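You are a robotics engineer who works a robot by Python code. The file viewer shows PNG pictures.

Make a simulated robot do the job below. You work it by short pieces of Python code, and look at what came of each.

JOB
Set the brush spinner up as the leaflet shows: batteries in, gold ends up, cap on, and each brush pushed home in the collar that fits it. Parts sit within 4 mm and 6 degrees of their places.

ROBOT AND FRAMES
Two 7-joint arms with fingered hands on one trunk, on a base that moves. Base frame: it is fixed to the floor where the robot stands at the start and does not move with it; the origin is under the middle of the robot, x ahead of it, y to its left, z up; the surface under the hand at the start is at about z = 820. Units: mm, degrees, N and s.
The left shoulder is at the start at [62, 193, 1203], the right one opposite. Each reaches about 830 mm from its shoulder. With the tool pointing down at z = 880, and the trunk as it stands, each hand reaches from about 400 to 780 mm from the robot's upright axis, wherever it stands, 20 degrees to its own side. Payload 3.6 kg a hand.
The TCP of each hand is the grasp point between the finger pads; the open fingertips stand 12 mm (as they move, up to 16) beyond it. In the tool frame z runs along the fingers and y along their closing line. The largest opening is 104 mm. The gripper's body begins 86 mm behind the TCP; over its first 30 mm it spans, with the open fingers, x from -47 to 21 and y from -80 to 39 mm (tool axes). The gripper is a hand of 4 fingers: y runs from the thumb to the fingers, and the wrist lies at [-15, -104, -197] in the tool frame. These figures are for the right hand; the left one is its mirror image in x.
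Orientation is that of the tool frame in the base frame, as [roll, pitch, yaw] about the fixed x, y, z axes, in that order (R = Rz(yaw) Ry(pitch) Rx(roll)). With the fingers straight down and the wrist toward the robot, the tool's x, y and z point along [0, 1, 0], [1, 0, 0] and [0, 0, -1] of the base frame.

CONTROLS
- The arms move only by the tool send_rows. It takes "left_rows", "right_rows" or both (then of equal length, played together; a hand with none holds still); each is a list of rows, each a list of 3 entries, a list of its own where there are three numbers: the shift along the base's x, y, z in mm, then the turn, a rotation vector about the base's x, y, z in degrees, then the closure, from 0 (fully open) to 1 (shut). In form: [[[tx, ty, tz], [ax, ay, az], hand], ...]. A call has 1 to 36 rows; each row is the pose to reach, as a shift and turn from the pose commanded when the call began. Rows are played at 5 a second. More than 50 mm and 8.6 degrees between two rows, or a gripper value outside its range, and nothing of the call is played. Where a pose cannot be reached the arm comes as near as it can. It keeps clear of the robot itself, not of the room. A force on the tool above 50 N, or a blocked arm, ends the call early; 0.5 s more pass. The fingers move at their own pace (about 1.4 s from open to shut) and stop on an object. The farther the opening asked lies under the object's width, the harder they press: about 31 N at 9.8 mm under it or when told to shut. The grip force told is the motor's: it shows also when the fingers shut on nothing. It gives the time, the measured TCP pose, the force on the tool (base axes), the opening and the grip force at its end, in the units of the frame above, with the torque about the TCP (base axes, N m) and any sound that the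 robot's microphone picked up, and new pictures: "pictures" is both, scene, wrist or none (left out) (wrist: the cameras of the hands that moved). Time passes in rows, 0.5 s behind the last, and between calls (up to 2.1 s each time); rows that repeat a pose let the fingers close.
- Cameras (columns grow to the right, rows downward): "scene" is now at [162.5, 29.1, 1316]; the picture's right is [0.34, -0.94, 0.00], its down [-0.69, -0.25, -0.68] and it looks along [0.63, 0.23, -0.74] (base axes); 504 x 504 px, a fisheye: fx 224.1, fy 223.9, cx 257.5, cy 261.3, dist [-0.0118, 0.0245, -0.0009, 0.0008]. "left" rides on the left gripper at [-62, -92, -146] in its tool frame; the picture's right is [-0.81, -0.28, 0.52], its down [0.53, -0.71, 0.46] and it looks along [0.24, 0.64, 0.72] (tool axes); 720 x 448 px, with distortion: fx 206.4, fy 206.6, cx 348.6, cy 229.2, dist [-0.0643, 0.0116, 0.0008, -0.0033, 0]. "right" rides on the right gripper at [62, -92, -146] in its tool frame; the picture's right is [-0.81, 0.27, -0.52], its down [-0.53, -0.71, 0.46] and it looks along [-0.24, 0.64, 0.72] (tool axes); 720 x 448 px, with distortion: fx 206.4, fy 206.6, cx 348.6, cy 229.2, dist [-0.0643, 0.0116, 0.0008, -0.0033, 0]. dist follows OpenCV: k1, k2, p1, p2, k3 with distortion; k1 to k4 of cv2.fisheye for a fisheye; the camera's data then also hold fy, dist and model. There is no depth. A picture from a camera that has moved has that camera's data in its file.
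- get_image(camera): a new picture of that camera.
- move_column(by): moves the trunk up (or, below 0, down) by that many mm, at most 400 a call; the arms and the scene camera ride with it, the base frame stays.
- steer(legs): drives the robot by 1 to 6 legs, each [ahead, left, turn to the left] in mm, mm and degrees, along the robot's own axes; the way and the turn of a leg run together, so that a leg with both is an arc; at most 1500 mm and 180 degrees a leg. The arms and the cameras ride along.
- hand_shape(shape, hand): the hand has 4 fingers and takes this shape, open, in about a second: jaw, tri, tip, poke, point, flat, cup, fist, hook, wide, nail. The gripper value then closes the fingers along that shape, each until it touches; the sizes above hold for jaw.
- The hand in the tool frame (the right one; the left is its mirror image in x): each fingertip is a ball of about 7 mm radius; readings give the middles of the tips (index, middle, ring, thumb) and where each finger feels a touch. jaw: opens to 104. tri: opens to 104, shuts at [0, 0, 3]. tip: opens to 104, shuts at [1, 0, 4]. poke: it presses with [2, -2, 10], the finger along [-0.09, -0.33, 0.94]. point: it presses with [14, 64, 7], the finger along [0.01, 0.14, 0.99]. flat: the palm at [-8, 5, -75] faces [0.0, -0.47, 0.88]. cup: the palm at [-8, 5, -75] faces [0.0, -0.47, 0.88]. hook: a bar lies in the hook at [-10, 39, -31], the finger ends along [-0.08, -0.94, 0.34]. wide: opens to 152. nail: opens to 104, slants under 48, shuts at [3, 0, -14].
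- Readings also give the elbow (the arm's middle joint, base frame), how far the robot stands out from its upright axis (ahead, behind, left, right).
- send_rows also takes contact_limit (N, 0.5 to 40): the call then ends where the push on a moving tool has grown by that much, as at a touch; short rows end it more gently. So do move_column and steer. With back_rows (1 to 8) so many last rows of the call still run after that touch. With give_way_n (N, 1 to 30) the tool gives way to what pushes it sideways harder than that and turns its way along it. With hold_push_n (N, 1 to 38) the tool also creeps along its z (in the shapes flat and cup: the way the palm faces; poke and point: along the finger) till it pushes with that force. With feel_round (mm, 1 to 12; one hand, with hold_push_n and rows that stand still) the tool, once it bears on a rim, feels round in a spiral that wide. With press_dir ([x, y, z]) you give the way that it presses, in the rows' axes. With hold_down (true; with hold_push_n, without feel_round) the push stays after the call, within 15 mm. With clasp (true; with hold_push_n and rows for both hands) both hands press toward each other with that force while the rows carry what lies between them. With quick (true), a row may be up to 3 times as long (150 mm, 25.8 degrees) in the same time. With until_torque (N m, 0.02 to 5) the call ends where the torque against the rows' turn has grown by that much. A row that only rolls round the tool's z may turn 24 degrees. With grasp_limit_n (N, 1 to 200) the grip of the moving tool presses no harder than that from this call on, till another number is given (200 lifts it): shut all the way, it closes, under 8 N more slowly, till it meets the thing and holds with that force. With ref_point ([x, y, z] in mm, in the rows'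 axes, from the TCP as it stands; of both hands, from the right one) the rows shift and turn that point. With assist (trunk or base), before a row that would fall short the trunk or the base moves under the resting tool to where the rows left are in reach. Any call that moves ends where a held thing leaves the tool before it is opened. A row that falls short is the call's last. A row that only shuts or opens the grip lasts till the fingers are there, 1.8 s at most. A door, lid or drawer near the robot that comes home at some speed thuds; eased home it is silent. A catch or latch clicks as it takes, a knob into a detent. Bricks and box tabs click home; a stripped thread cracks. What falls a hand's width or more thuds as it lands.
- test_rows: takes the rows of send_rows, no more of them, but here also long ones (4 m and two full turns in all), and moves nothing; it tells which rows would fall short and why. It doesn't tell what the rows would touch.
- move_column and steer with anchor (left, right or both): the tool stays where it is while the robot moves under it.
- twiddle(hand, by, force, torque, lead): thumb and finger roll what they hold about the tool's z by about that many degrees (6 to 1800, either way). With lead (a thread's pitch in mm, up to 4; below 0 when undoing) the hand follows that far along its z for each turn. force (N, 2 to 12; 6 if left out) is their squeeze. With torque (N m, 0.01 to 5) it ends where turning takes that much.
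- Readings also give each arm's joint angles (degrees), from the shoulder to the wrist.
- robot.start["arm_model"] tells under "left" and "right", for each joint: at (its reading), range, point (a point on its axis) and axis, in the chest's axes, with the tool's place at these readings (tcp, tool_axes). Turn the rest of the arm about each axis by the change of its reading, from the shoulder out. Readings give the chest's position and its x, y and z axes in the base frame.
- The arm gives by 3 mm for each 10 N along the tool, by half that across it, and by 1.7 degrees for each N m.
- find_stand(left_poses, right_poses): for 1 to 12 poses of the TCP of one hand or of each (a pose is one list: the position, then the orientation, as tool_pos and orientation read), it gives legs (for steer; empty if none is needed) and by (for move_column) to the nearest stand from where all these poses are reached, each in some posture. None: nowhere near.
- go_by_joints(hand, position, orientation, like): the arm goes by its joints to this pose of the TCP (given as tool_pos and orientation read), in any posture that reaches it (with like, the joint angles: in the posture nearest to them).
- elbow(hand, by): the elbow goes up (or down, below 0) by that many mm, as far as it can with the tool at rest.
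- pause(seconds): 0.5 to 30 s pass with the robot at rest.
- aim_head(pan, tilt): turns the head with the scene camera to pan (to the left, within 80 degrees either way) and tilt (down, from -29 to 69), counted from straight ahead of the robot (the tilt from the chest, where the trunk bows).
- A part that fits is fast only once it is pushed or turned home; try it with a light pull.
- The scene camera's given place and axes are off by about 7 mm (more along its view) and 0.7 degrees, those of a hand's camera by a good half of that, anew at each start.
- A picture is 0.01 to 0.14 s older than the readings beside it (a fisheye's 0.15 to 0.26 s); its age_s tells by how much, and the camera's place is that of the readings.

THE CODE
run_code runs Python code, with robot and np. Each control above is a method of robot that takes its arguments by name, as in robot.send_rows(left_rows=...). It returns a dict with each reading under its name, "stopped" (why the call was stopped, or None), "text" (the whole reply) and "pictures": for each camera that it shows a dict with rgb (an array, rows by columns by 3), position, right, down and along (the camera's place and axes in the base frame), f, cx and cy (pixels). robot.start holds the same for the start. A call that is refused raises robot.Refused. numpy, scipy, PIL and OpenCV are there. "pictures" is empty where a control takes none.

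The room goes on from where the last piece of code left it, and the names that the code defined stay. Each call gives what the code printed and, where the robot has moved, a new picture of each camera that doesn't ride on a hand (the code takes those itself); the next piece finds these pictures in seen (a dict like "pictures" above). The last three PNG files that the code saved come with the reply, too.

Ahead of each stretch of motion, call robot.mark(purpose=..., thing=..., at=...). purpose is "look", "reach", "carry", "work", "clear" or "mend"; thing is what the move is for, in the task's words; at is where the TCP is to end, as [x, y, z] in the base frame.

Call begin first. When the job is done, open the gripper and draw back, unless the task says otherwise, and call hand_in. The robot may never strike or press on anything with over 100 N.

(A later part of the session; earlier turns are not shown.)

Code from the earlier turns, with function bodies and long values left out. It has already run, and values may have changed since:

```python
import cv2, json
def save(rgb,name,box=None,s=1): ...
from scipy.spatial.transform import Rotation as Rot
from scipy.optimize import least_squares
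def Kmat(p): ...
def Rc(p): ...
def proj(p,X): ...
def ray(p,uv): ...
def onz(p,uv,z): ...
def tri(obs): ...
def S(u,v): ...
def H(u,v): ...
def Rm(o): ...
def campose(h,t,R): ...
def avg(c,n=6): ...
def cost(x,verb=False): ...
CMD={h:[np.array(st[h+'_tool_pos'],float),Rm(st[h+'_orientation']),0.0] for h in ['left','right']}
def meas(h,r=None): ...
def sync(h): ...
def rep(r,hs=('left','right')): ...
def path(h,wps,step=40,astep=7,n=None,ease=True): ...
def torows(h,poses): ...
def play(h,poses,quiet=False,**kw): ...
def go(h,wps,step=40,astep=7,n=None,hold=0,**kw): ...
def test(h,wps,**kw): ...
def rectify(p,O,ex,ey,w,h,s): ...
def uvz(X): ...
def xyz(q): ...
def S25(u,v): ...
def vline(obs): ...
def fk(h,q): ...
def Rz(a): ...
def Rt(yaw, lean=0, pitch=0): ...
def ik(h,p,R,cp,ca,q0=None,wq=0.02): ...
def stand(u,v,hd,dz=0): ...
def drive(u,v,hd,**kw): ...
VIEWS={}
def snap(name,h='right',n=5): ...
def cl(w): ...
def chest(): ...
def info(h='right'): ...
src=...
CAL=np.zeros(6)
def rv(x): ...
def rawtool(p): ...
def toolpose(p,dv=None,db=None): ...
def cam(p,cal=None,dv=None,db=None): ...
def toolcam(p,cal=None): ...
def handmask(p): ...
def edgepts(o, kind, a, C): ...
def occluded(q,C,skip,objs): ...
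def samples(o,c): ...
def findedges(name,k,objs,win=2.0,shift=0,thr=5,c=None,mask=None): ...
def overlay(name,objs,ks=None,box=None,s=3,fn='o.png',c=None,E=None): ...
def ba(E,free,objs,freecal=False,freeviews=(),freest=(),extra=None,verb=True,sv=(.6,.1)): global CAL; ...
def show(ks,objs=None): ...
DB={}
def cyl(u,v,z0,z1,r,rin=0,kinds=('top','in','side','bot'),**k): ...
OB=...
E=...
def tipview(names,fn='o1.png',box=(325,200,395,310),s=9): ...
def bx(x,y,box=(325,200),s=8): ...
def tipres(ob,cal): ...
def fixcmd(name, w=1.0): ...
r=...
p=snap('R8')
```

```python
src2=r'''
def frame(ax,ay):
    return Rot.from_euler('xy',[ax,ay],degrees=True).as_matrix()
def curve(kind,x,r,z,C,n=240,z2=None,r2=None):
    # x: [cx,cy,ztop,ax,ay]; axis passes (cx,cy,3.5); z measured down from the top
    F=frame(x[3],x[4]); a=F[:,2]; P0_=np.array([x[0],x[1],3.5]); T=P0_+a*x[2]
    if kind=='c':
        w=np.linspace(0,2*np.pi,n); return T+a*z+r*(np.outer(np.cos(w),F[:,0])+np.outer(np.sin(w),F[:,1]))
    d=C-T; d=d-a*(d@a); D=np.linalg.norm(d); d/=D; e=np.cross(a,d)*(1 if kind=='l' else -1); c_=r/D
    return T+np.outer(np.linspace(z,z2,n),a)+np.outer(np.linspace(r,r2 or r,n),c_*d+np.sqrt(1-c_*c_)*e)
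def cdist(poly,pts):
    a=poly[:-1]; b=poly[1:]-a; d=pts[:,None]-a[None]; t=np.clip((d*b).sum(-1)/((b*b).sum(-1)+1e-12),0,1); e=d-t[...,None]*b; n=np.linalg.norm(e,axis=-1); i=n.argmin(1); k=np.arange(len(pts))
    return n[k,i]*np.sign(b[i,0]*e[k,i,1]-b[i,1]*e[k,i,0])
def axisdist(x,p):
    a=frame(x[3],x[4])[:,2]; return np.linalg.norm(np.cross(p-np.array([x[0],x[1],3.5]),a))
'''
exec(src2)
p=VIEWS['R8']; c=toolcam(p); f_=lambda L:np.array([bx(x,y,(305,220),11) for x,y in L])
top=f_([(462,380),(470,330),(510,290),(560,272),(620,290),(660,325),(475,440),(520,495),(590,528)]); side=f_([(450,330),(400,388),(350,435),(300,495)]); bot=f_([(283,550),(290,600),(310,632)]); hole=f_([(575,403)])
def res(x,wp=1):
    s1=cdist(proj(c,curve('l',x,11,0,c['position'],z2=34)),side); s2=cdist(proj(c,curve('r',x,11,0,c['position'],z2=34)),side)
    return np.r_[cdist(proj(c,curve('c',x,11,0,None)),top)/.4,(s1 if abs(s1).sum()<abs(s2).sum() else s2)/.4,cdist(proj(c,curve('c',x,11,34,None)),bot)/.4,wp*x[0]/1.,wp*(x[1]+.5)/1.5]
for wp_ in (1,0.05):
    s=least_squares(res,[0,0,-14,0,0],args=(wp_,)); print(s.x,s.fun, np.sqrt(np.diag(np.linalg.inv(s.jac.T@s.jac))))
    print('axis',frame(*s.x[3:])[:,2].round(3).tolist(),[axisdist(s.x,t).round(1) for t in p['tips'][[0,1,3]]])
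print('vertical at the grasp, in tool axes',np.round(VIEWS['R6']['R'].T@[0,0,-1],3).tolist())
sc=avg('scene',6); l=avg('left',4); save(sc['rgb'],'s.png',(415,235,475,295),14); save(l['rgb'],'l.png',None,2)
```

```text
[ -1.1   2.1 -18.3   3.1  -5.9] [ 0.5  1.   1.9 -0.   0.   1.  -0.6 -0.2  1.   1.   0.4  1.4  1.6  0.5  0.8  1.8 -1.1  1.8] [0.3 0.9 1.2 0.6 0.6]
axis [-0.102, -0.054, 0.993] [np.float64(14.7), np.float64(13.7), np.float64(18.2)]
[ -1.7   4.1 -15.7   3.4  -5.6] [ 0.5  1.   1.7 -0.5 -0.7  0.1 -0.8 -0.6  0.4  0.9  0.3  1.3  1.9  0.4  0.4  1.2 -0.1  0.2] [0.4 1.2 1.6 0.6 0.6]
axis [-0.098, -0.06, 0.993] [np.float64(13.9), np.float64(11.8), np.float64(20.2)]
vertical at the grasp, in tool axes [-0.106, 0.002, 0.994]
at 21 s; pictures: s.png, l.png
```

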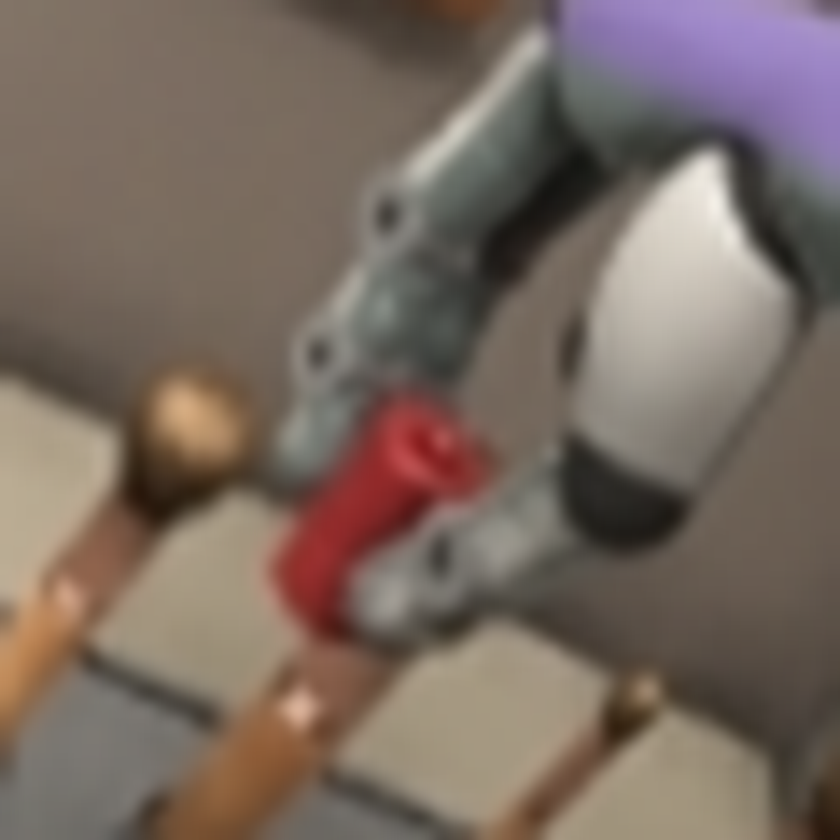

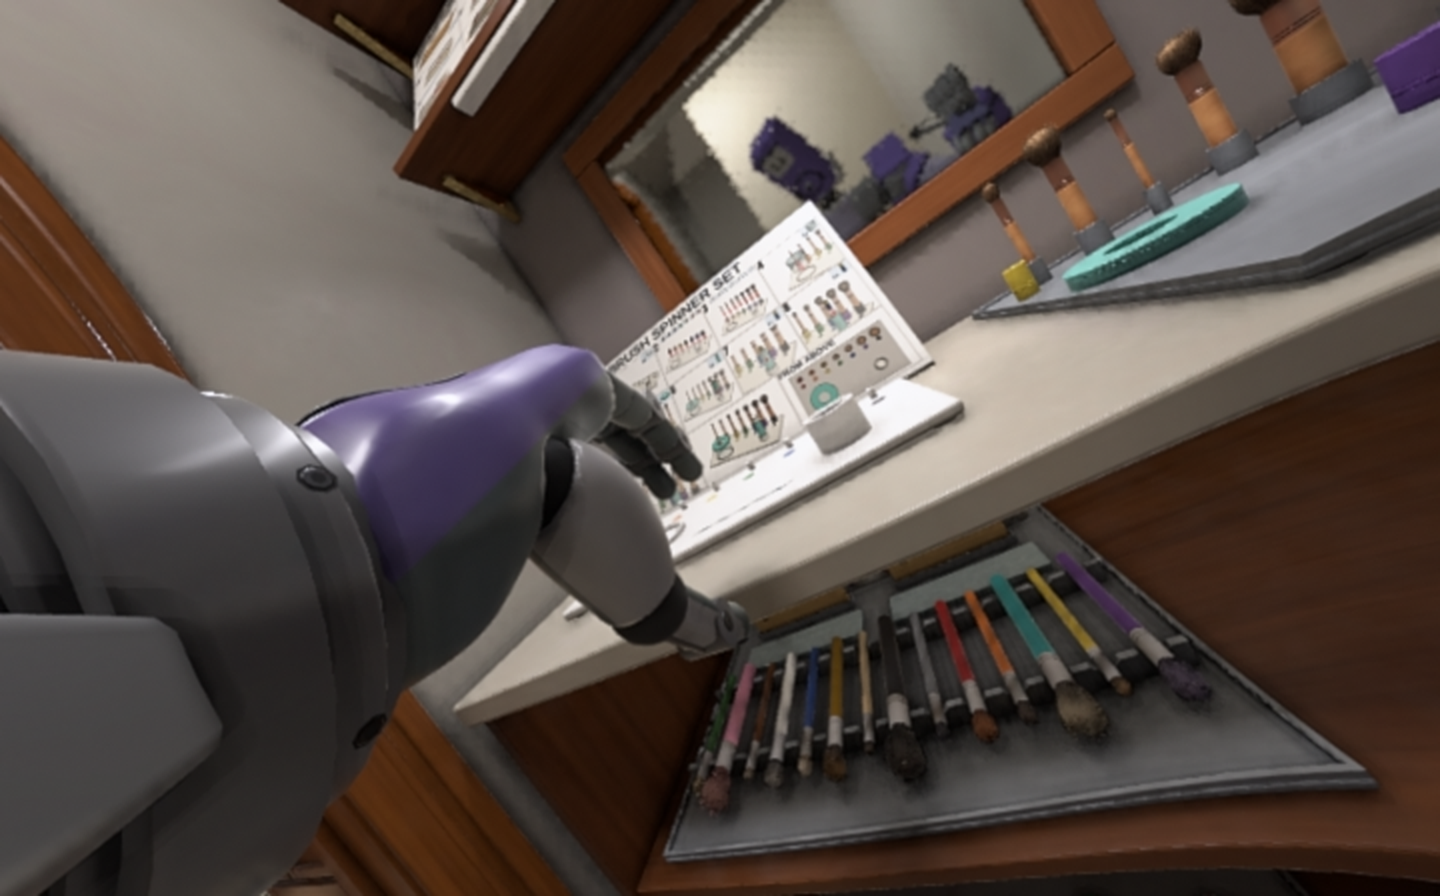

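```python
def zoom(n,box,s,gain=1.0,gam=1.0):
    a=VIEWS[n]['rgb'][box[1]:box[3],box[0]:box[2]].astype(np.float32)
    return np.clip(255*(np.clip(cv2.resize(a,None,fx=s,fy=s,interpolation=cv2.INTER_CUBIC),0,255)*gain/255)**gam,0,255).astype(np.uint8)
def drawx(im,c,x,r,L,box,s,col=(0,255,255),rin=None):
    cs=[curve('c',x,r,0,None,40),curve('c',x,r,L,None,40),curve('l',x,r,0,c['position'],12,L),curve('r',x,r,0,c['position'],12,L)]+([curve('c',x,rin,0,None,20)] if rin else [])
    for q in (proj(c,np.vstack(cs))-box[:2]+.5)*s-.5: cv2.circle(im,(int(round(q[0])),int(round(q[1]))),1,col,-1)
    return im
box=(320,232,378,292)
ims=[zoom(n,box,10,g_,.8) for n,g_ in(('R6',1.5),('R7',1.5),('R8',1.1))]
im2=[i.copy() for i in ims]
drawx(im2[0],c,[0.5,1.6,-11,0,-6],11,34,box,10,rin=4); drawx(im2[1],c,[-1.7,4.1,-15.7,3.4,-5.6],11,34,box,10,rin=4); drawx(im2[2],c,[-0.3,0.3,-20.5,3,-6],11,34,box,10,rin=4)
for n,im in zip(('R6','R7','R8'),im2):
    for i in (0,1,3):
        t=VIEWS[n]['tips'][i]; q=(proj(c,t)[0]-box[:2]+.5)*10; cv2.circle(im,(int(q[0]),int(q[1])),int(6*206/np.linalg.norm(t-c['position'])*10),(255,255,0),1)
save(np.vstack([np.hstack(ims),np.hstack(im2)]),'o1.png')
```

```text
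at 21 s; pictures: o1.png
```

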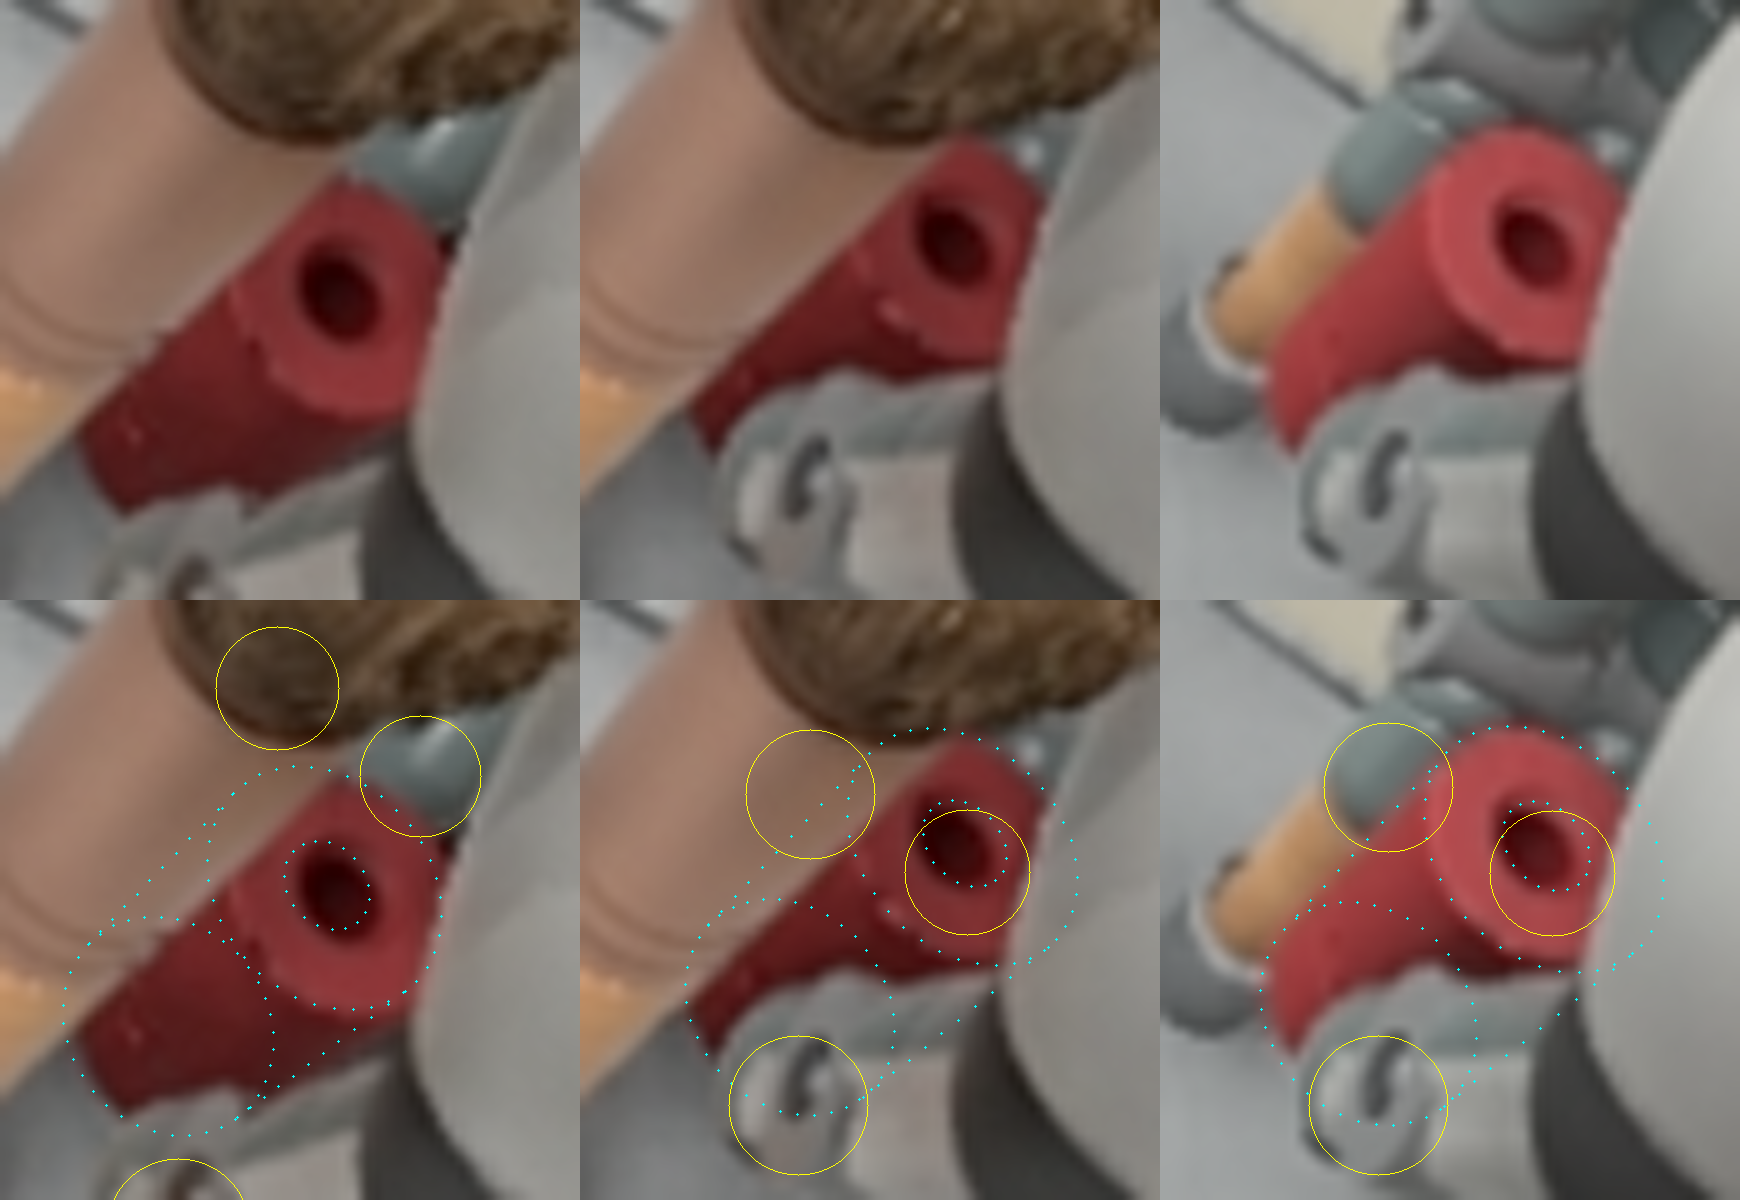

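```python
r=drive(104,294,18)
p=snap('R9'); p['st']=2; info()
Sc4=avg('scene',5); L4=snap('L4','left',4)
_=overlay('R9',OB,s=2,fn='o1.png'); save(L4['rgb'],'l.png',None,2)
```

```text
t 23.0 stopped None []
  left [175.2, 682.2, 865.2] [135.1, 0.2, 119.2] F [-0.2, -0.2, 0.3] T [0.01, -0.01, 0.01] w 62.7 g 0.0 elb [-252.4, 455.5, 1036.7]
  right [648.4, 327.5, 1011.7] [179.7, -6.0, 119.2] F [-0.1, 0.1, -1.2] T [0.03, 0.0, 0.0] w 15.5 g 12.5 elb [429.7, 91.3, 1008.4]
stand [108.2 290.8   0. ] 17.599999999999994 [589.0, 260.0, 350.0, 447.0] [86.6, 327.6, 1212.7]
tcp [ 700.   194.1 1011.7] cmd [ 700.   194.1 1011.7] elbow [ 439.3    5.3 1008.4] q [59.1, 35.9, -4.8, 111.8, 41.0, -100.1, 21.0] tips [[9.4, 11.9, 2.6], [-7.8, 13.7, 3.2], [-24.3, -4.5, -66.3], [-0.9, -16.3, 3.1]] {'right_touch': [[7.5, 7.8, 2.7], [-6.7, 8.7, 2.7], None, [-2.4, -11.2, 3.3]]}
at 23 s; pictures: scene, o1.png, l.png
```

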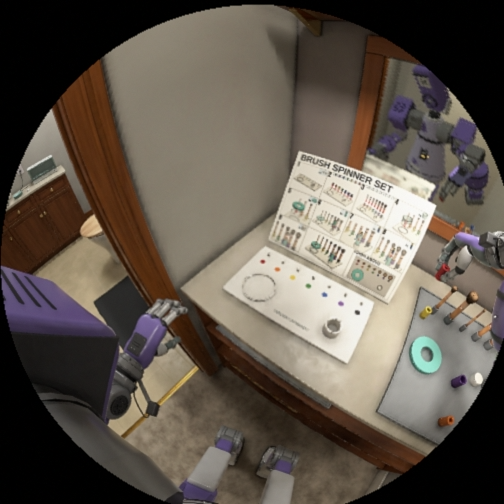

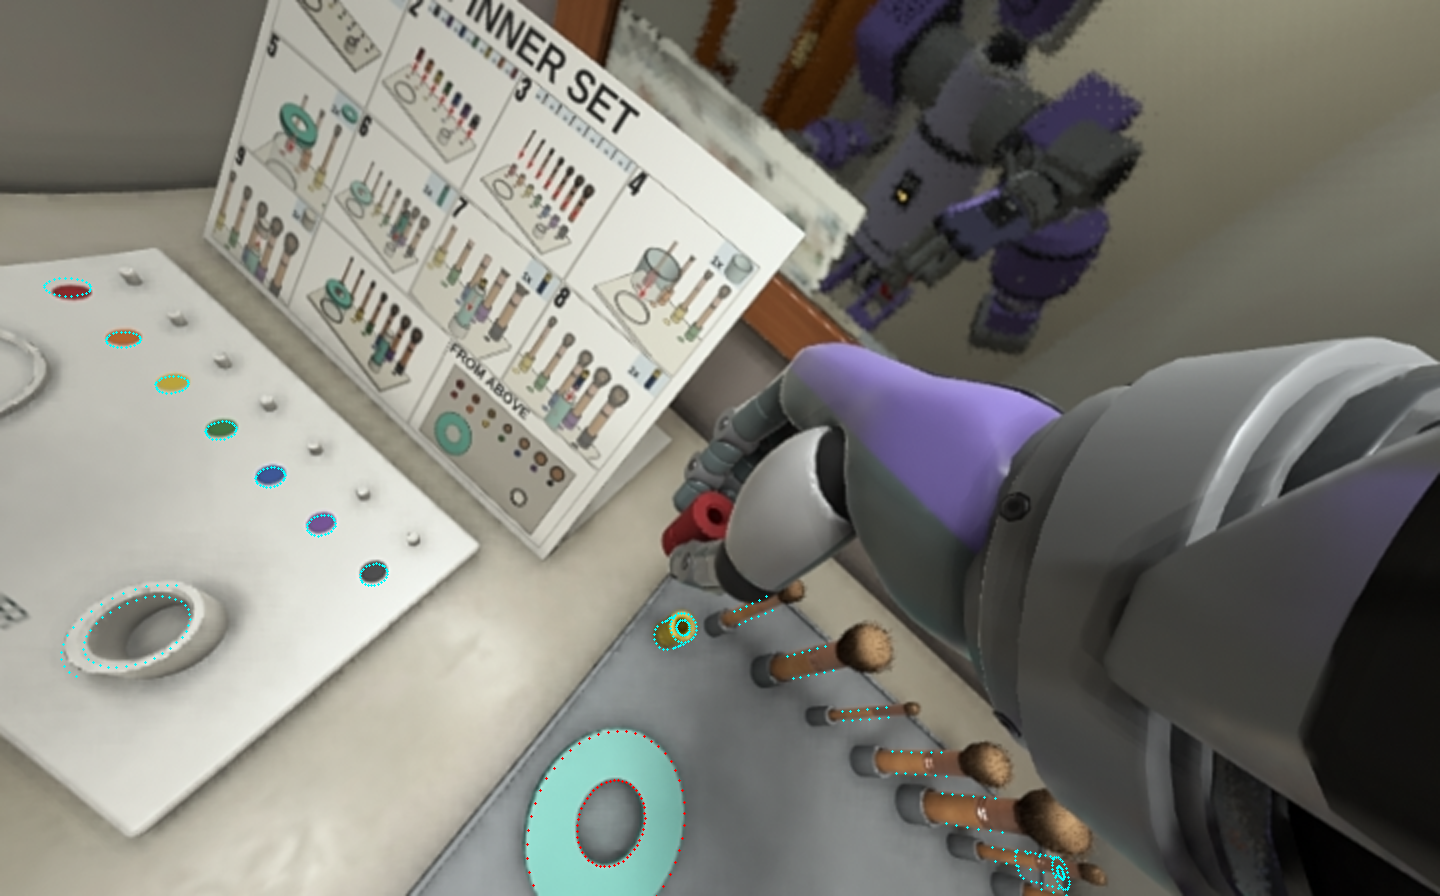

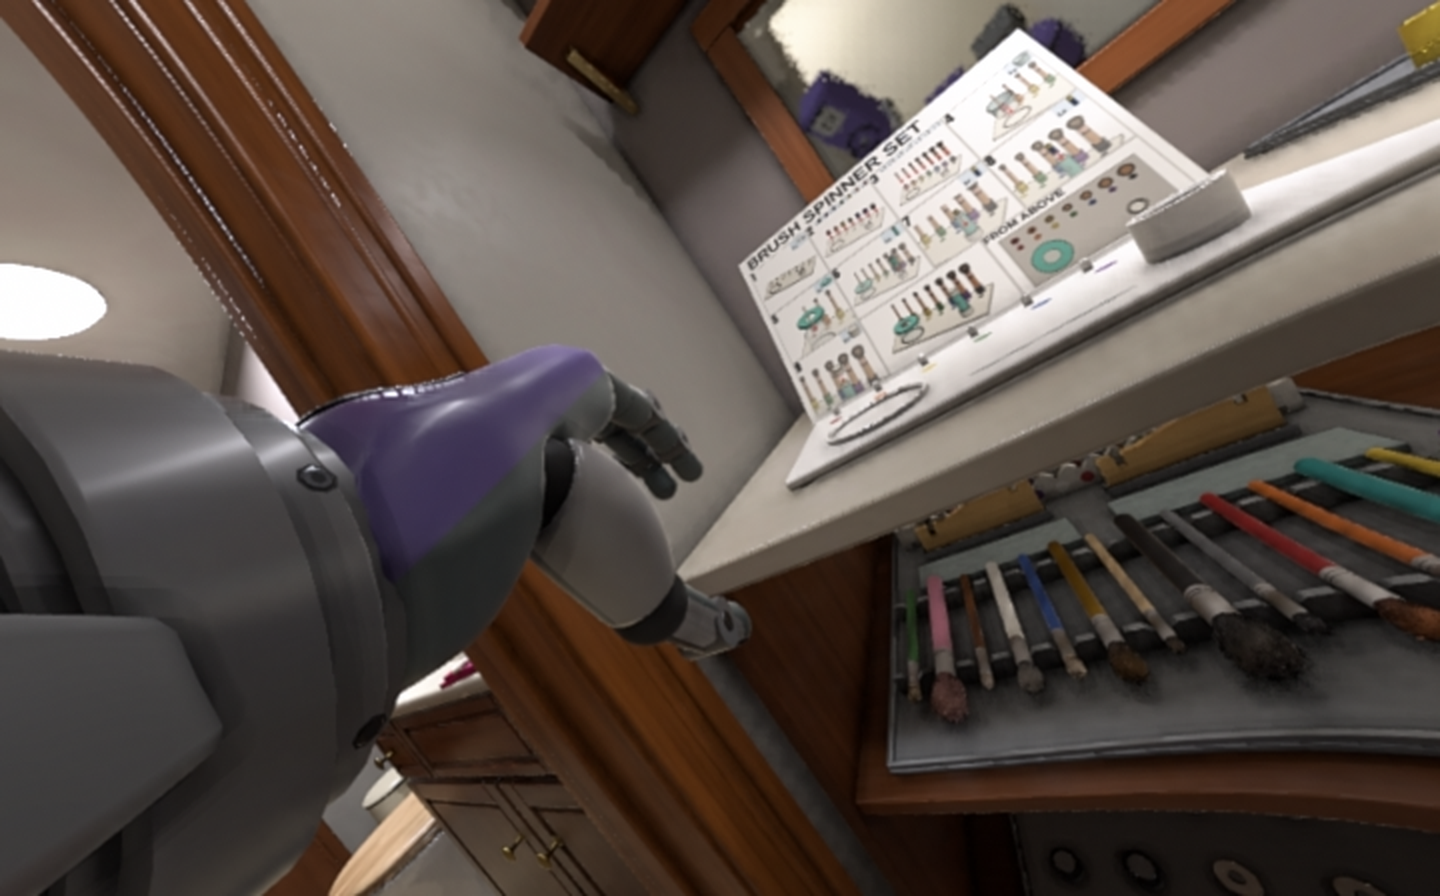

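```python
def Rhold(yaw,a):
    a=np.array(a,float); a/=np.linalg.norm(a); k=np.cross(a,[0,0,1.]); s=np.linalg.norm(k)
    return Rt(yaw)@(Rot.from_rotvec(k/s*np.arcsin(s)).as_matrix() if s>1e-9 else np.eye(3))
ax=np.array([-0.10,-0.05,0.993]); print(Rhold(45,ax)@ax)
wp=[(xyz([660,350,985]),Rhold(28,ax),None),(xyz([632,520,925]),Rhold(40,ax),None)]
print(test('right',wp+[(xyz([637,626,890]),Rhold(45,ax),None),(xyz([637,626,845]),None,None)]))
r=go('right',wp); info(); p=snap('R10'); p['st']=2
_=overlay('R10',OB,s=2,fn='o1.png')
```

```text
[ 0.  0. -1.]
every row is in reach
right fingertips at the last pose, as now bent (base frame): [[500.0, 755.0, 844.0], [516.0, 748.0, 843.0], [524.0, 717.0, 909.0], [493.0, 727.0, 842.0]]
t 25.7 stopped None []
  right [517.7, 636.4, 926.2] [177.2, -5.8, 141.5] F [0.7, 0.0, -0.8] T [0.02, 0.06, 0.04] w 15.6 g 13.5 elb [423.6, 262.1, 1010.4]
tcp [632.4 522.6 926.2] cmd [632. 520. 925.] elbow [ 466.7  174.  1010.4] q [72.7, 9.4, -47.6, 91.7, 27.4, -79.1, 32.0] tips [[8.8, 11.3, 4.5], [-8.9, 12.7, 2.9], [-24.3, -4.5, -66.3], [0.6, -16.1, 2.1]] {'right_touch': [[7.0, 9.1, 3.1], [-7.4, 9.4, 2.9], None, [-1.0, -11.8, 2.1]]}
at 26 s; pictures: scene, o1.png
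```

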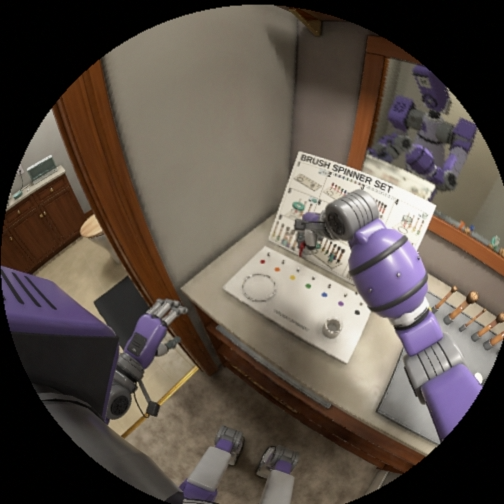

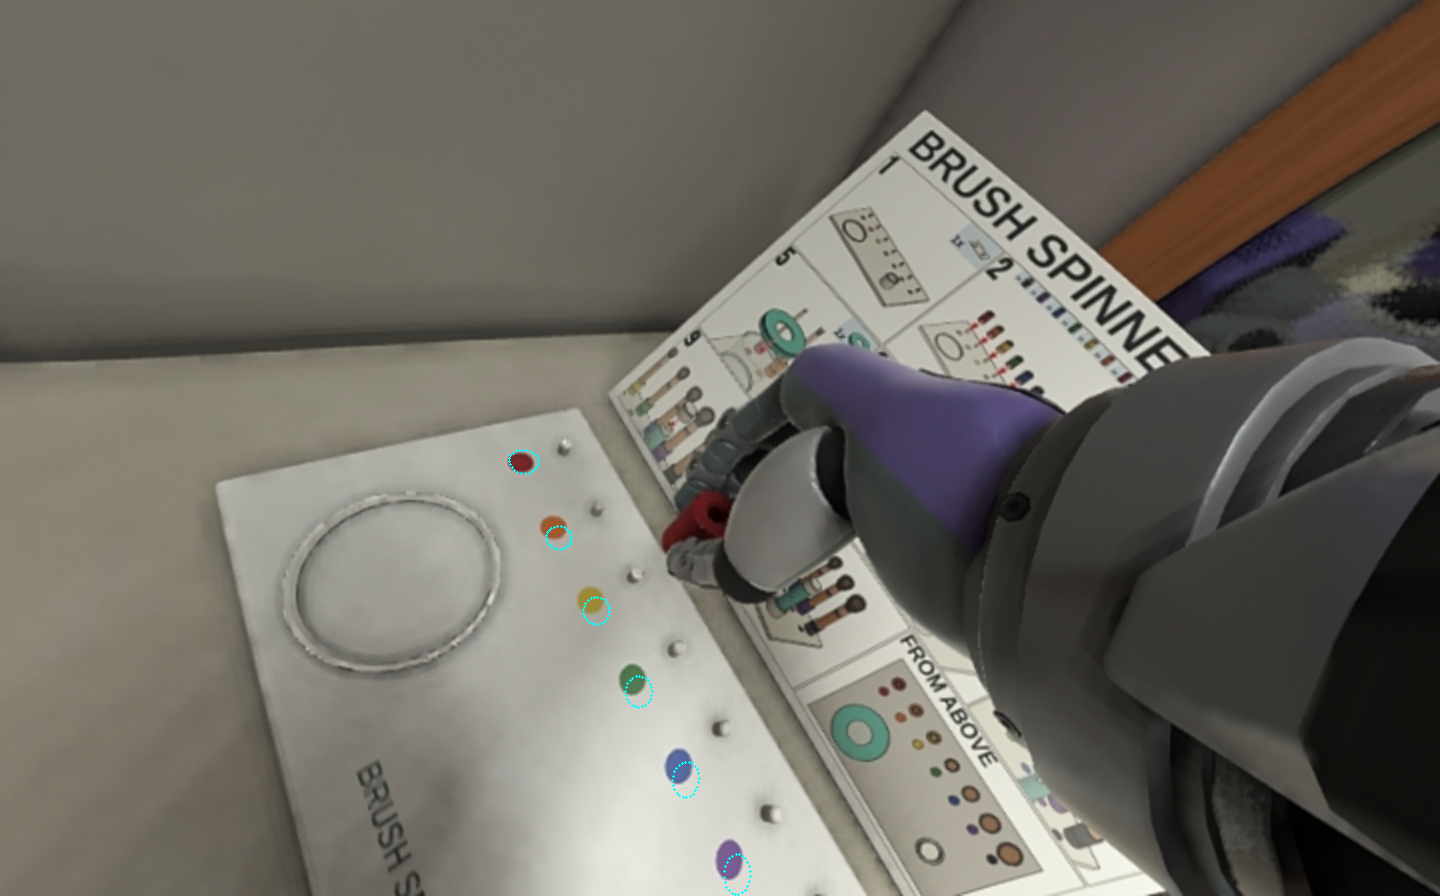

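```python
def autofree(E,objs):
    free={}
    for k in objs:
        s=set(e[0] for e in E if e[1]==k)
        if not s: continue
        f=['u','v','r']; ks=objs[k]['kinds']
        if len(s)>1 and ('top' in ks or 'far' in ks or 'in' in ks): f+=['z1']
        if 'in' in ks: f+=['rin']
        if 'bot' in ks and len(s)>1: f+=['z0']
        free[k]=f
    return free
OB['dR'].update(u=608,v=625.5,r=7.5)
for k in 'KPBGYOR': OB['d'+k].update(z0=826,z1=826,v=OB['d'+k]['v']+1)
OB['sock'].update(z1=855,v=366)
c10=cam(VIEWS['R10']); print(uvz(onz(c10,H(390,582),829)))
X=uvz(onz(c10,H(390,582),829)); OB['seat']=cyl(X[0],X[1],826,829,44,39,())
USE={n:[k for k in OB] for n in('R1','R2','R3','R4','R8','R9')}
for n in('R8','R9'): USE[n]=[k for k in USE[n] if k!='red']
USE['R10']=['d'+k for k in 'KPBGYOR']
VIEWS['R8']['st']=1
def refit(sh=0,win=1.5,newv=(),verb=True):
    global E
    E=[e for n in USE for k in USE[n] if OB[k]['kinds'] for e in findedges(n,k,OB,win,sh if n in newv else 0)]
    ba(E,autofree(E,OB),OB,True,tuple(USE),(0,1),extra=tipres,verb=verb)
import time; t_=time.time()
refit(6,2,('R10','R9','R2','R8')); refit(2,1.5,('R10','R9','R2','R8')); refit(); print(time.time()-t_)
show([k for k in OB if k[0]!='h']); print(DB,{n:VIEWS[n]['dv'].round(2).tolist() for n in USE}); print(tipres(OB,CAL)*.8)
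_=overlay('R10',OB,box=(90,190,430,448),s=4.5,fn='o1.png'); _=overlay('R9',OB,box=(0,110,380,448),s=4,fn='o2.png')
```

```text
[524.6 579.8 829. ]
n 2777 med|res| 0.14 cal [-1.25, -1.75, 1.24, 0.15, -0.08, -0.01]
n 2806 med|res| 0.14 cal [-0.69, -2.31, 0.53, 0.16, -0.15, 0.01]
n 2793 med|res| 0.13 cal [-0.6, -2.53, 0.12, 0.19, -0.12, 0.01]
41.541831254959106
red {'u': 798.8, 'v': -274.4, 'z0': 835.5, 'z1': 866.6, 'r': 10.9, 'rin': 4.0}
yellow {'u': 731.2, 'v': 144.0, 'z0': 825.9, 'z1': 860.2, 'r': 10.8, 'rin': 5.6}
purple {'u': 587.1, 'v': -14.2, 'z0': 826.0, 'z1': 860.4, 'r': 13.1, 'rin': 9.8}
orange {'u': 474.1, 'v': -5.2, 'z0': 827.0, 'z1': 862.0, 'r': 10.6, 'rin': 4.7}
blue {'u': 451.1, 'v': -71.4, 'z0': 827.0, 'z1': 862.0, 'r': 11.7, 'rin': 8.6}
green {'u': 473.0, 'v': -233.3, 'z0': 827.0, 'z1': 862.0, 'r': 11.1, 'rin': 6.8}
black {'u': 686.6, 'v': -250.2, 'z0': 827.3, 'z1': 861.0, 'r': 14.5, 'rin': 13.0}
cap {'u': 624.6, 'v': -81.8, 'z0': 827.0, 'z1': 850.3, 'r': 15.9, 'rin': 0.0}
neck {'u': 631.5, 'v': -136.1, 'z0': 940.0, 'z1': 950.2, 'r': 13.2, 'rin': 7.6}
body {'u': 631.5, 'v': -136.1, 'z0': 845.0, 'z1': 940.0, 'r': 15.9, 'rin': 0.0}
ring {'u': 613.2, 'v': 104.8, 'z0': 827.0, 'z1': 839.1, 'r': 50.2, 'rin': 21.8}
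bat1 {'u': 651.8, 'v': -201.2, 'z0': 840.0, 'z1': 875.4, 'r': 6.5, 'rin': 0.0}
bat2 {'u': 651.4, 'v': -250.8, 'z0': 840.0, 'z1': 876.2, 'r': 6.4, 'rin': 0.0}
sock {'u': 533.6, 'v': 365.9, 'z0': 831.0, 'z1': 855.7, 'r': 22.4, 'rin': 16.5}
dK {'u': 620.5, 'v': 329.5, 'z0': 826.0, 'z1': 829.1, 'r': 7.6, 'rin': 0.0}
dP {'u': 618.3, 'v': 379.5, 'z0': 826.0, 'z1': 829.0, 'r': 7.7, 'rin': 0.0}
dB {'u': 616.0, 'v': 429.6, 'z0': 826.0, 'z1': 828.8, 'r': 7.8, 'rin': 0.0}
dG {'u': 613.8, 'v': 479.8, 'z0': 826.0, 'z1': 828.5, 'r': 7.7, 'rin': 0.0}
dY {'u': 611.4, 'v': 530.1, 'z0': 826.0, 'z1': 828.4, 'r': 7.8, 'rin': 0.0}
dO {'u': 609.1, 'v': 580.6, 'z0': 826.0, 'z1': 827.9, 'r': 7.8, 'rin': 0.0}
dR {'u': 606.9, 'v': 631.0, 'z0': 826.0, 'z1': 827.7, 'r': 7.7, 'rin': 0.0}
b1 {'u': 766.2, 'v': 113.6, 'z0': 852.0, 'z1': 920.0, 'r': 5.0, 'rin': 0.0}
b2 {'u': 766.4, 'v': 53.5, 'z0': 852.0, 'z1': 920.0, 'r': 8.7, 'rin': 0.0}
b3 {'u': 766.2, 'v': -6.3, 'z0': 852.0, 'z1': 920.0, 'r': 3.3, 'rin': 0.0}
b4 {'u': 766.6, 'v': -66.1, 'z0': 852.0, 'z1': 920.0, 'r': 7.6, 'rin': 0.0}
b5 {'u': 766.4, 'v': -125.9, 'z0': 852.0, 'z1': 920.0, 'r': 10.3, 'rin': 0.0}
b6 {'u': 766.5, 'v': -186.0, 'z0': 852.0, 'z1': 920.0, 'r': 4.5, 'rin': 0.0}
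b7 {'u': 766.9, 'v': -246.0, 'z0': 852.0, 'z1': 920.0, 'r': 6.6, 'rin': 0.0}
seat {'u': 524.6, 'v': 579.8, 'z0': 826.0, 'z1': 829.0, 'r': 44.0, 'rin': 39.0}
{0: array([1. , 0.4, 0. ]), 1: array([-0.1,  1.2, -0. ])} {'R1': [0.02, 0.01, -0.1, -0.02, 0.01, 0.0], 'R2': [-0.06, 0.55, 0.28, 0.04, -0.03, 0.06], 'R3': [-0.34, -0.03, 0.15, 0.0, 0.02, -0.03], 'R4': [0.04, 0.14, -0.3, 0.0, 0.0, -0.04], 'R8': [0.36, -0.63, 0.25, -0.06, 0.02, -0.0], 'R9': [-0.03, 0.19, -0.27, 0.03, -0.02, 0.01], 'R10': [0.07, -0.22, -0.06, -0.01, -0.0, -0.0]}
[-0.  -0.5 -0.8 -0.1 -0.2  0.   0.4  1.1  0.4 -0.4  0.1 -0.1]
at 26 s; pictures: o1.png, o2.png
```

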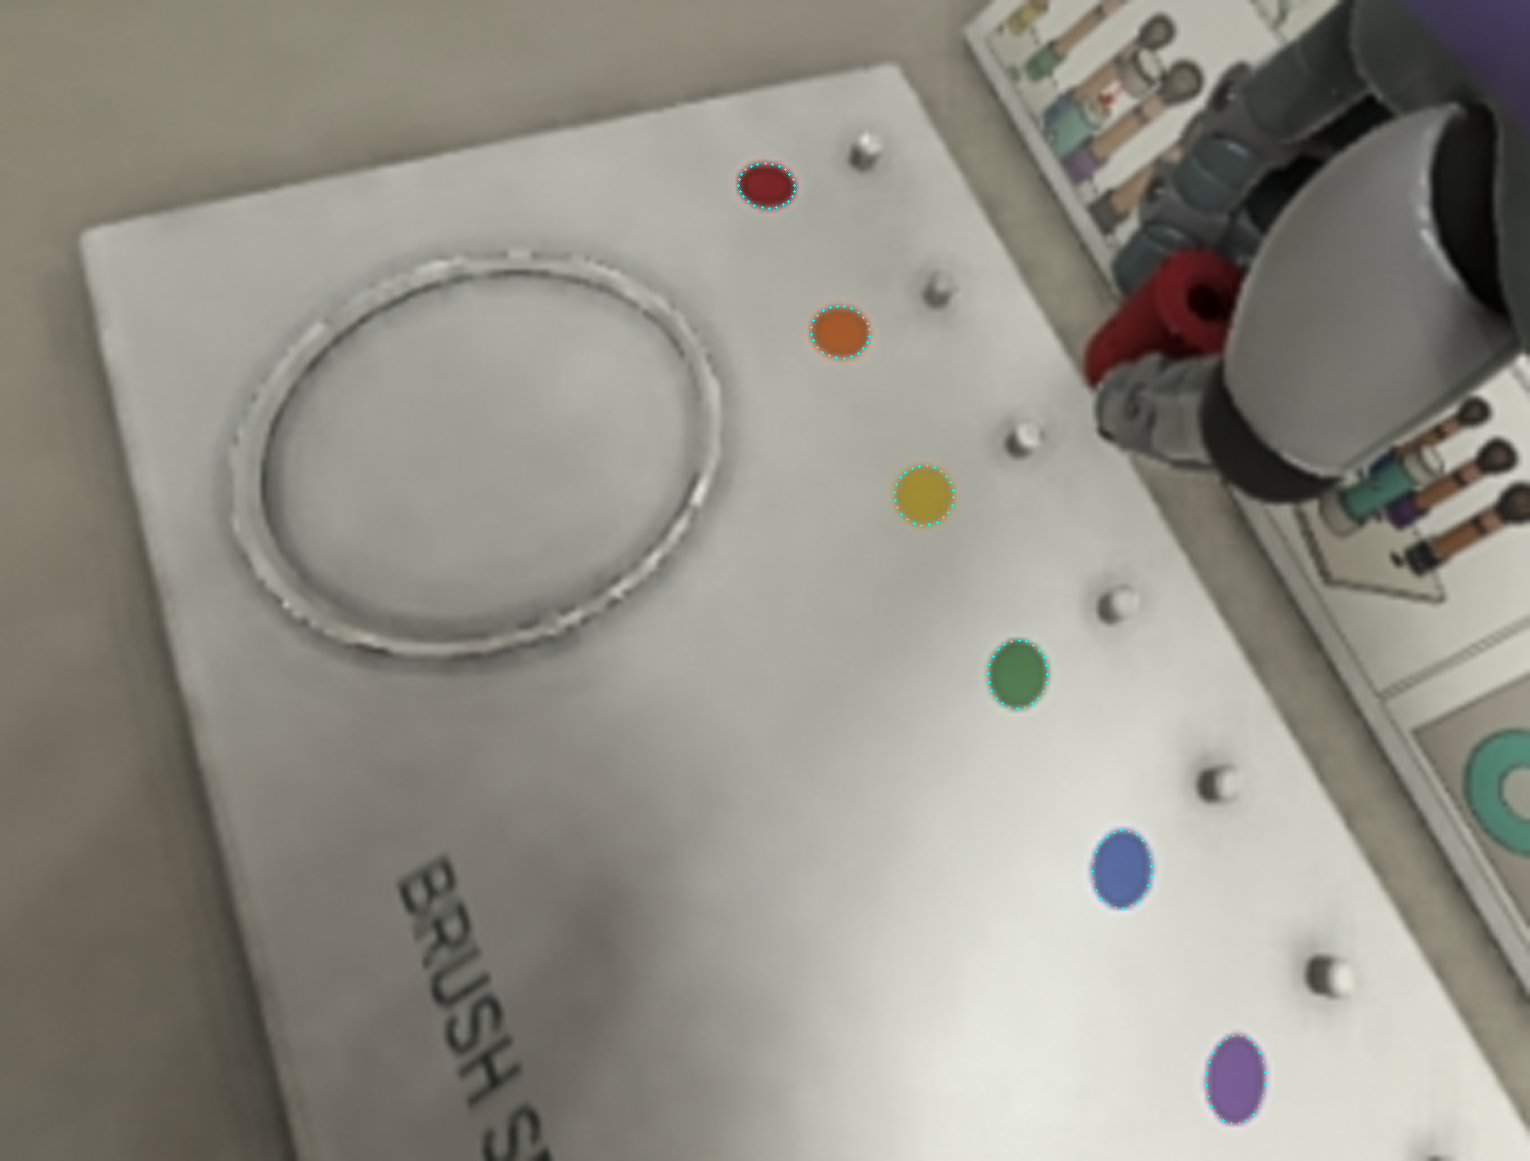

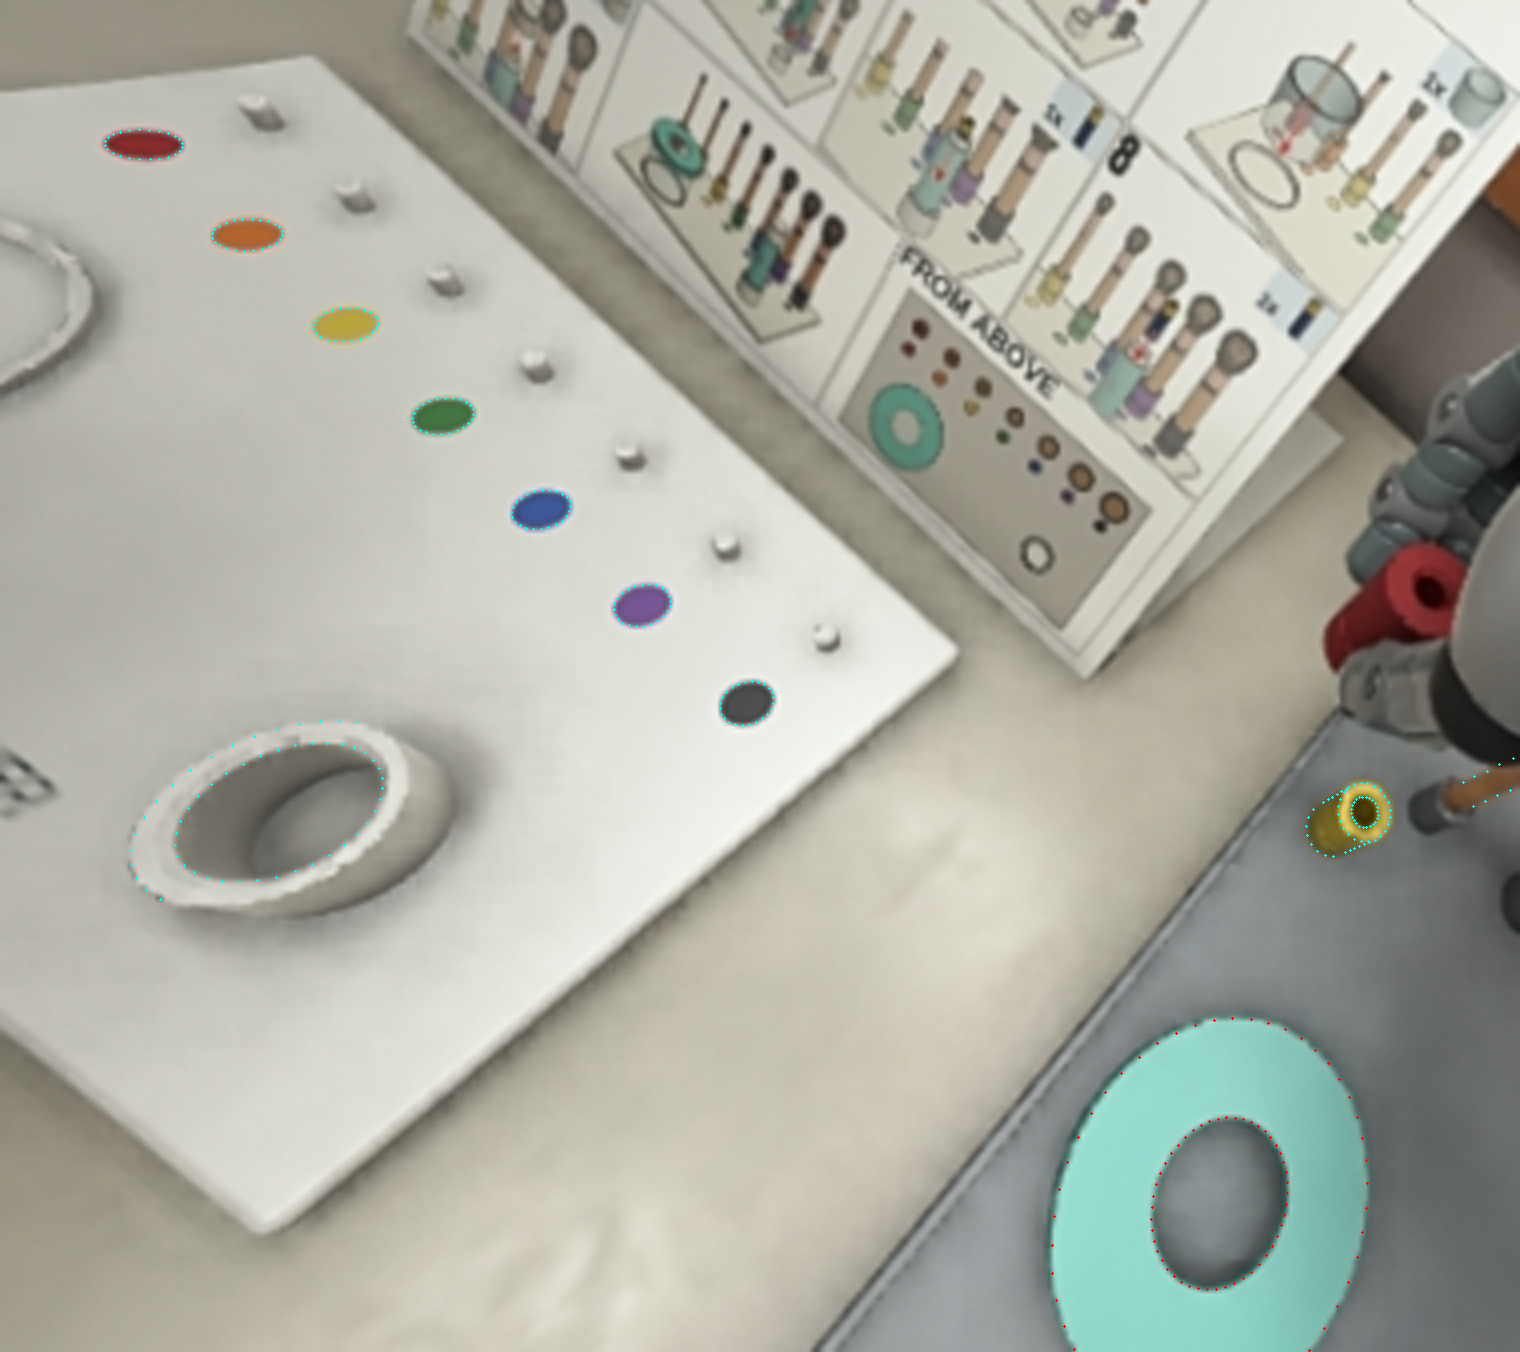

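```python
exec(src.replace('x0[:len(keys)])/8','x0[:len(keys)])/60').replace('CAL=np.zeros(6)\n','').replace('max_nfev=15','max_nfev=25'))
DK=['d'+k for k in 'KPBGYOR']
def struct(ob,cal):
    D=np.array([[ob[k]['u'],ob[k]['v'],ob[k]['z1']] for k in DK]); d=np.diff(D,axis=0)
    zs=np.array([ob[k]['z1'] for k in('yellow','purple','black')])
    return np.r_[tipres(ob,cal),d[:,2]/.05,(np.hypot(d[:,0],d[:,1])-50)/.08,(zs-zs.mean())/.3,(ob['b1']['v']-ob['b7']['v']-360)/.5]
USE['R10']=DK
for n in USE: USE[n]=[k for k in USE[n] if k!='red']
def refit(sh=0,win=1.5,newv=(),verb=True):
    global E
    E=[e for n in USE for k in USE[n] if OB[k]['kinds'] for e in findedges(n,k,OB,win,sh if n in newv else 0)]
    ba(E,autofree(E,OB),OB,True,tuple(USE),(0,1),extra=struct,verb=verb)
refit(); refit()
show(['yellow','purple','black','sock','ring']+DK); print(DB,{n:VIEWS[n]['dv'].round(2).tolist() for n in USE}); print(tipres(OB,CAL)*.8)
def rowdir():
    a=np.array([OB['dR']['u']-OB['dK']['u'],OB['dR']['v']-OB['dK']['v']]); a/=np.linalg.norm(a); return a,np.array([a[1],-a[0]])
def setpegs(d=30,s=0,h=8,r=3.7):
    a,n=rowdir()
    for k in DK:
        o=OB[k]; OB['p'+k[1]]=cyl(o['u']+d*n[0]+s*a[0],o['v']+d*n[1]+s*a[1],o['z1'],o['z1']+h,r,0,('top','side','bot'),n=16)
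setpegs()
def crops(names,ks,half=12,s=12,objs=None,fn='o1.png',gain=1):
    objs=objs or OB; rows=[]
    for n in names:
        row=[]
        for k in ks:
            o=objs[k]; q=proj(cam(VIEWS[n]),xyz([o['u'],o['v'],(o['z0']+o['z1'])/2]))[0].round().astype(int); q=np.clip(q,half,[720-half,448-half])
            row.append(overlay(n,objs,[k],(q[0]-half,q[1]-half,q[0]+half,q[1]+half),s,None))
        rows.append(np.hstack(row))
    save(np.vstack(rows),fn)
crops(['R2','R9','R10'],['pP','pB','pG','pY','pO','pR'],11,13)
```

```text
n 2688 med|res| 0.13 cal [-0.39, -3.39, -0.95, 0.2, -0.06, -0.0]
n 2699 med|res| 0.13 cal [-0.35, -3.41, -1.02, 0.21, -0.07, -0.0]
yellow {'u': 730.0, 'v': 144.4, 'z0': 827.1, 'z1': 861.4, 'r': 10.8, 'rin': 5.6}
purple {'u': 586.0, 'v': -13.9, 'z0': 827.3, 'z1': 861.4, 'r': 13.1, 'rin': 9.8}
black {'u': 685.9, 'v': -250.1, 'z0': 827.8, 'z1': 861.5, 'r': 14.5, 'rin': 13.0}
sock {'u': 532.3, 'v': 365.7, 'z0': 831.0, 'z1': 857.9, 'r': 22.4, 'rin': 16.5}
ring {'u': 612.1, 'v': 105.1, 'z0': 827.0, 'z1': 840.4, 'r': 50.2, 'rin': 21.8}
dK {'u': 619.2, 'v': 329.6, 'z0': 826.0, 'z1': 830.9, 'r': 7.6, 'rin': 0.0}
dP {'u': 616.9, 'v': 379.5, 'z0': 826.0, 'z1': 830.9, 'r': 7.7, 'rin': 0.0}
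dB {'u': 614.6, 'v': 429.5, 'z0': 826.0, 'z1': 830.9, 'r': 7.7, 'rin': 0.0}
dG {'u': 612.3, 'v': 479.4, 'z0': 826.0, 'z1': 830.9, 'r': 7.7, 'rin': 0.0}
dY {'u': 609.9, 'v': 529.4, 'z0': 826.0, 'z1': 830.9, 'r': 7.7, 'rin': 0.0}
dO {'u': 607.5, 'v': 579.4, 'z0': 826.0, 'z1': 830.9, 'r': 7.7, 'rin': 0.0}
dR {'u': 605.3, 'v': 629.3, 'z0': 826.0, 'z1': 830.9, 'r': 7.7, 'rin': 0.0}
{0: array([0.7, 0.1, 0. ]), 1: array([ 0. ,  0.8, -0. ])} {'R1': [0.01, 0.0, 0.05, -0.05, -0.03, 0.0], 'R2': [-0.0, 0.52, 0.32, 0.05, -0.01, 0.04], 'R3': [-0.38, -0.12, 0.12, 0.0, 0.04, -0.03], 'R4': [0.13, 0.15, -0.3, -0.0, 0.01, 0.0], 'R8': [0.26, -0.54, 0.23, -0.04, 0.02, -0.01], 'R9': [-0.19, 0.33, -0.18, 0.03, -0.01, 0.03], 'R10': [0.17, -0.35, -0.24, 0.0, -0.01, -0.03]}
[-0.  -0.4 -0.8 -0.  -0.2 -0.   0.3  1.   0.5 -0.4  0.1 -0.2]
at 26 s; pictures: o1.png
```

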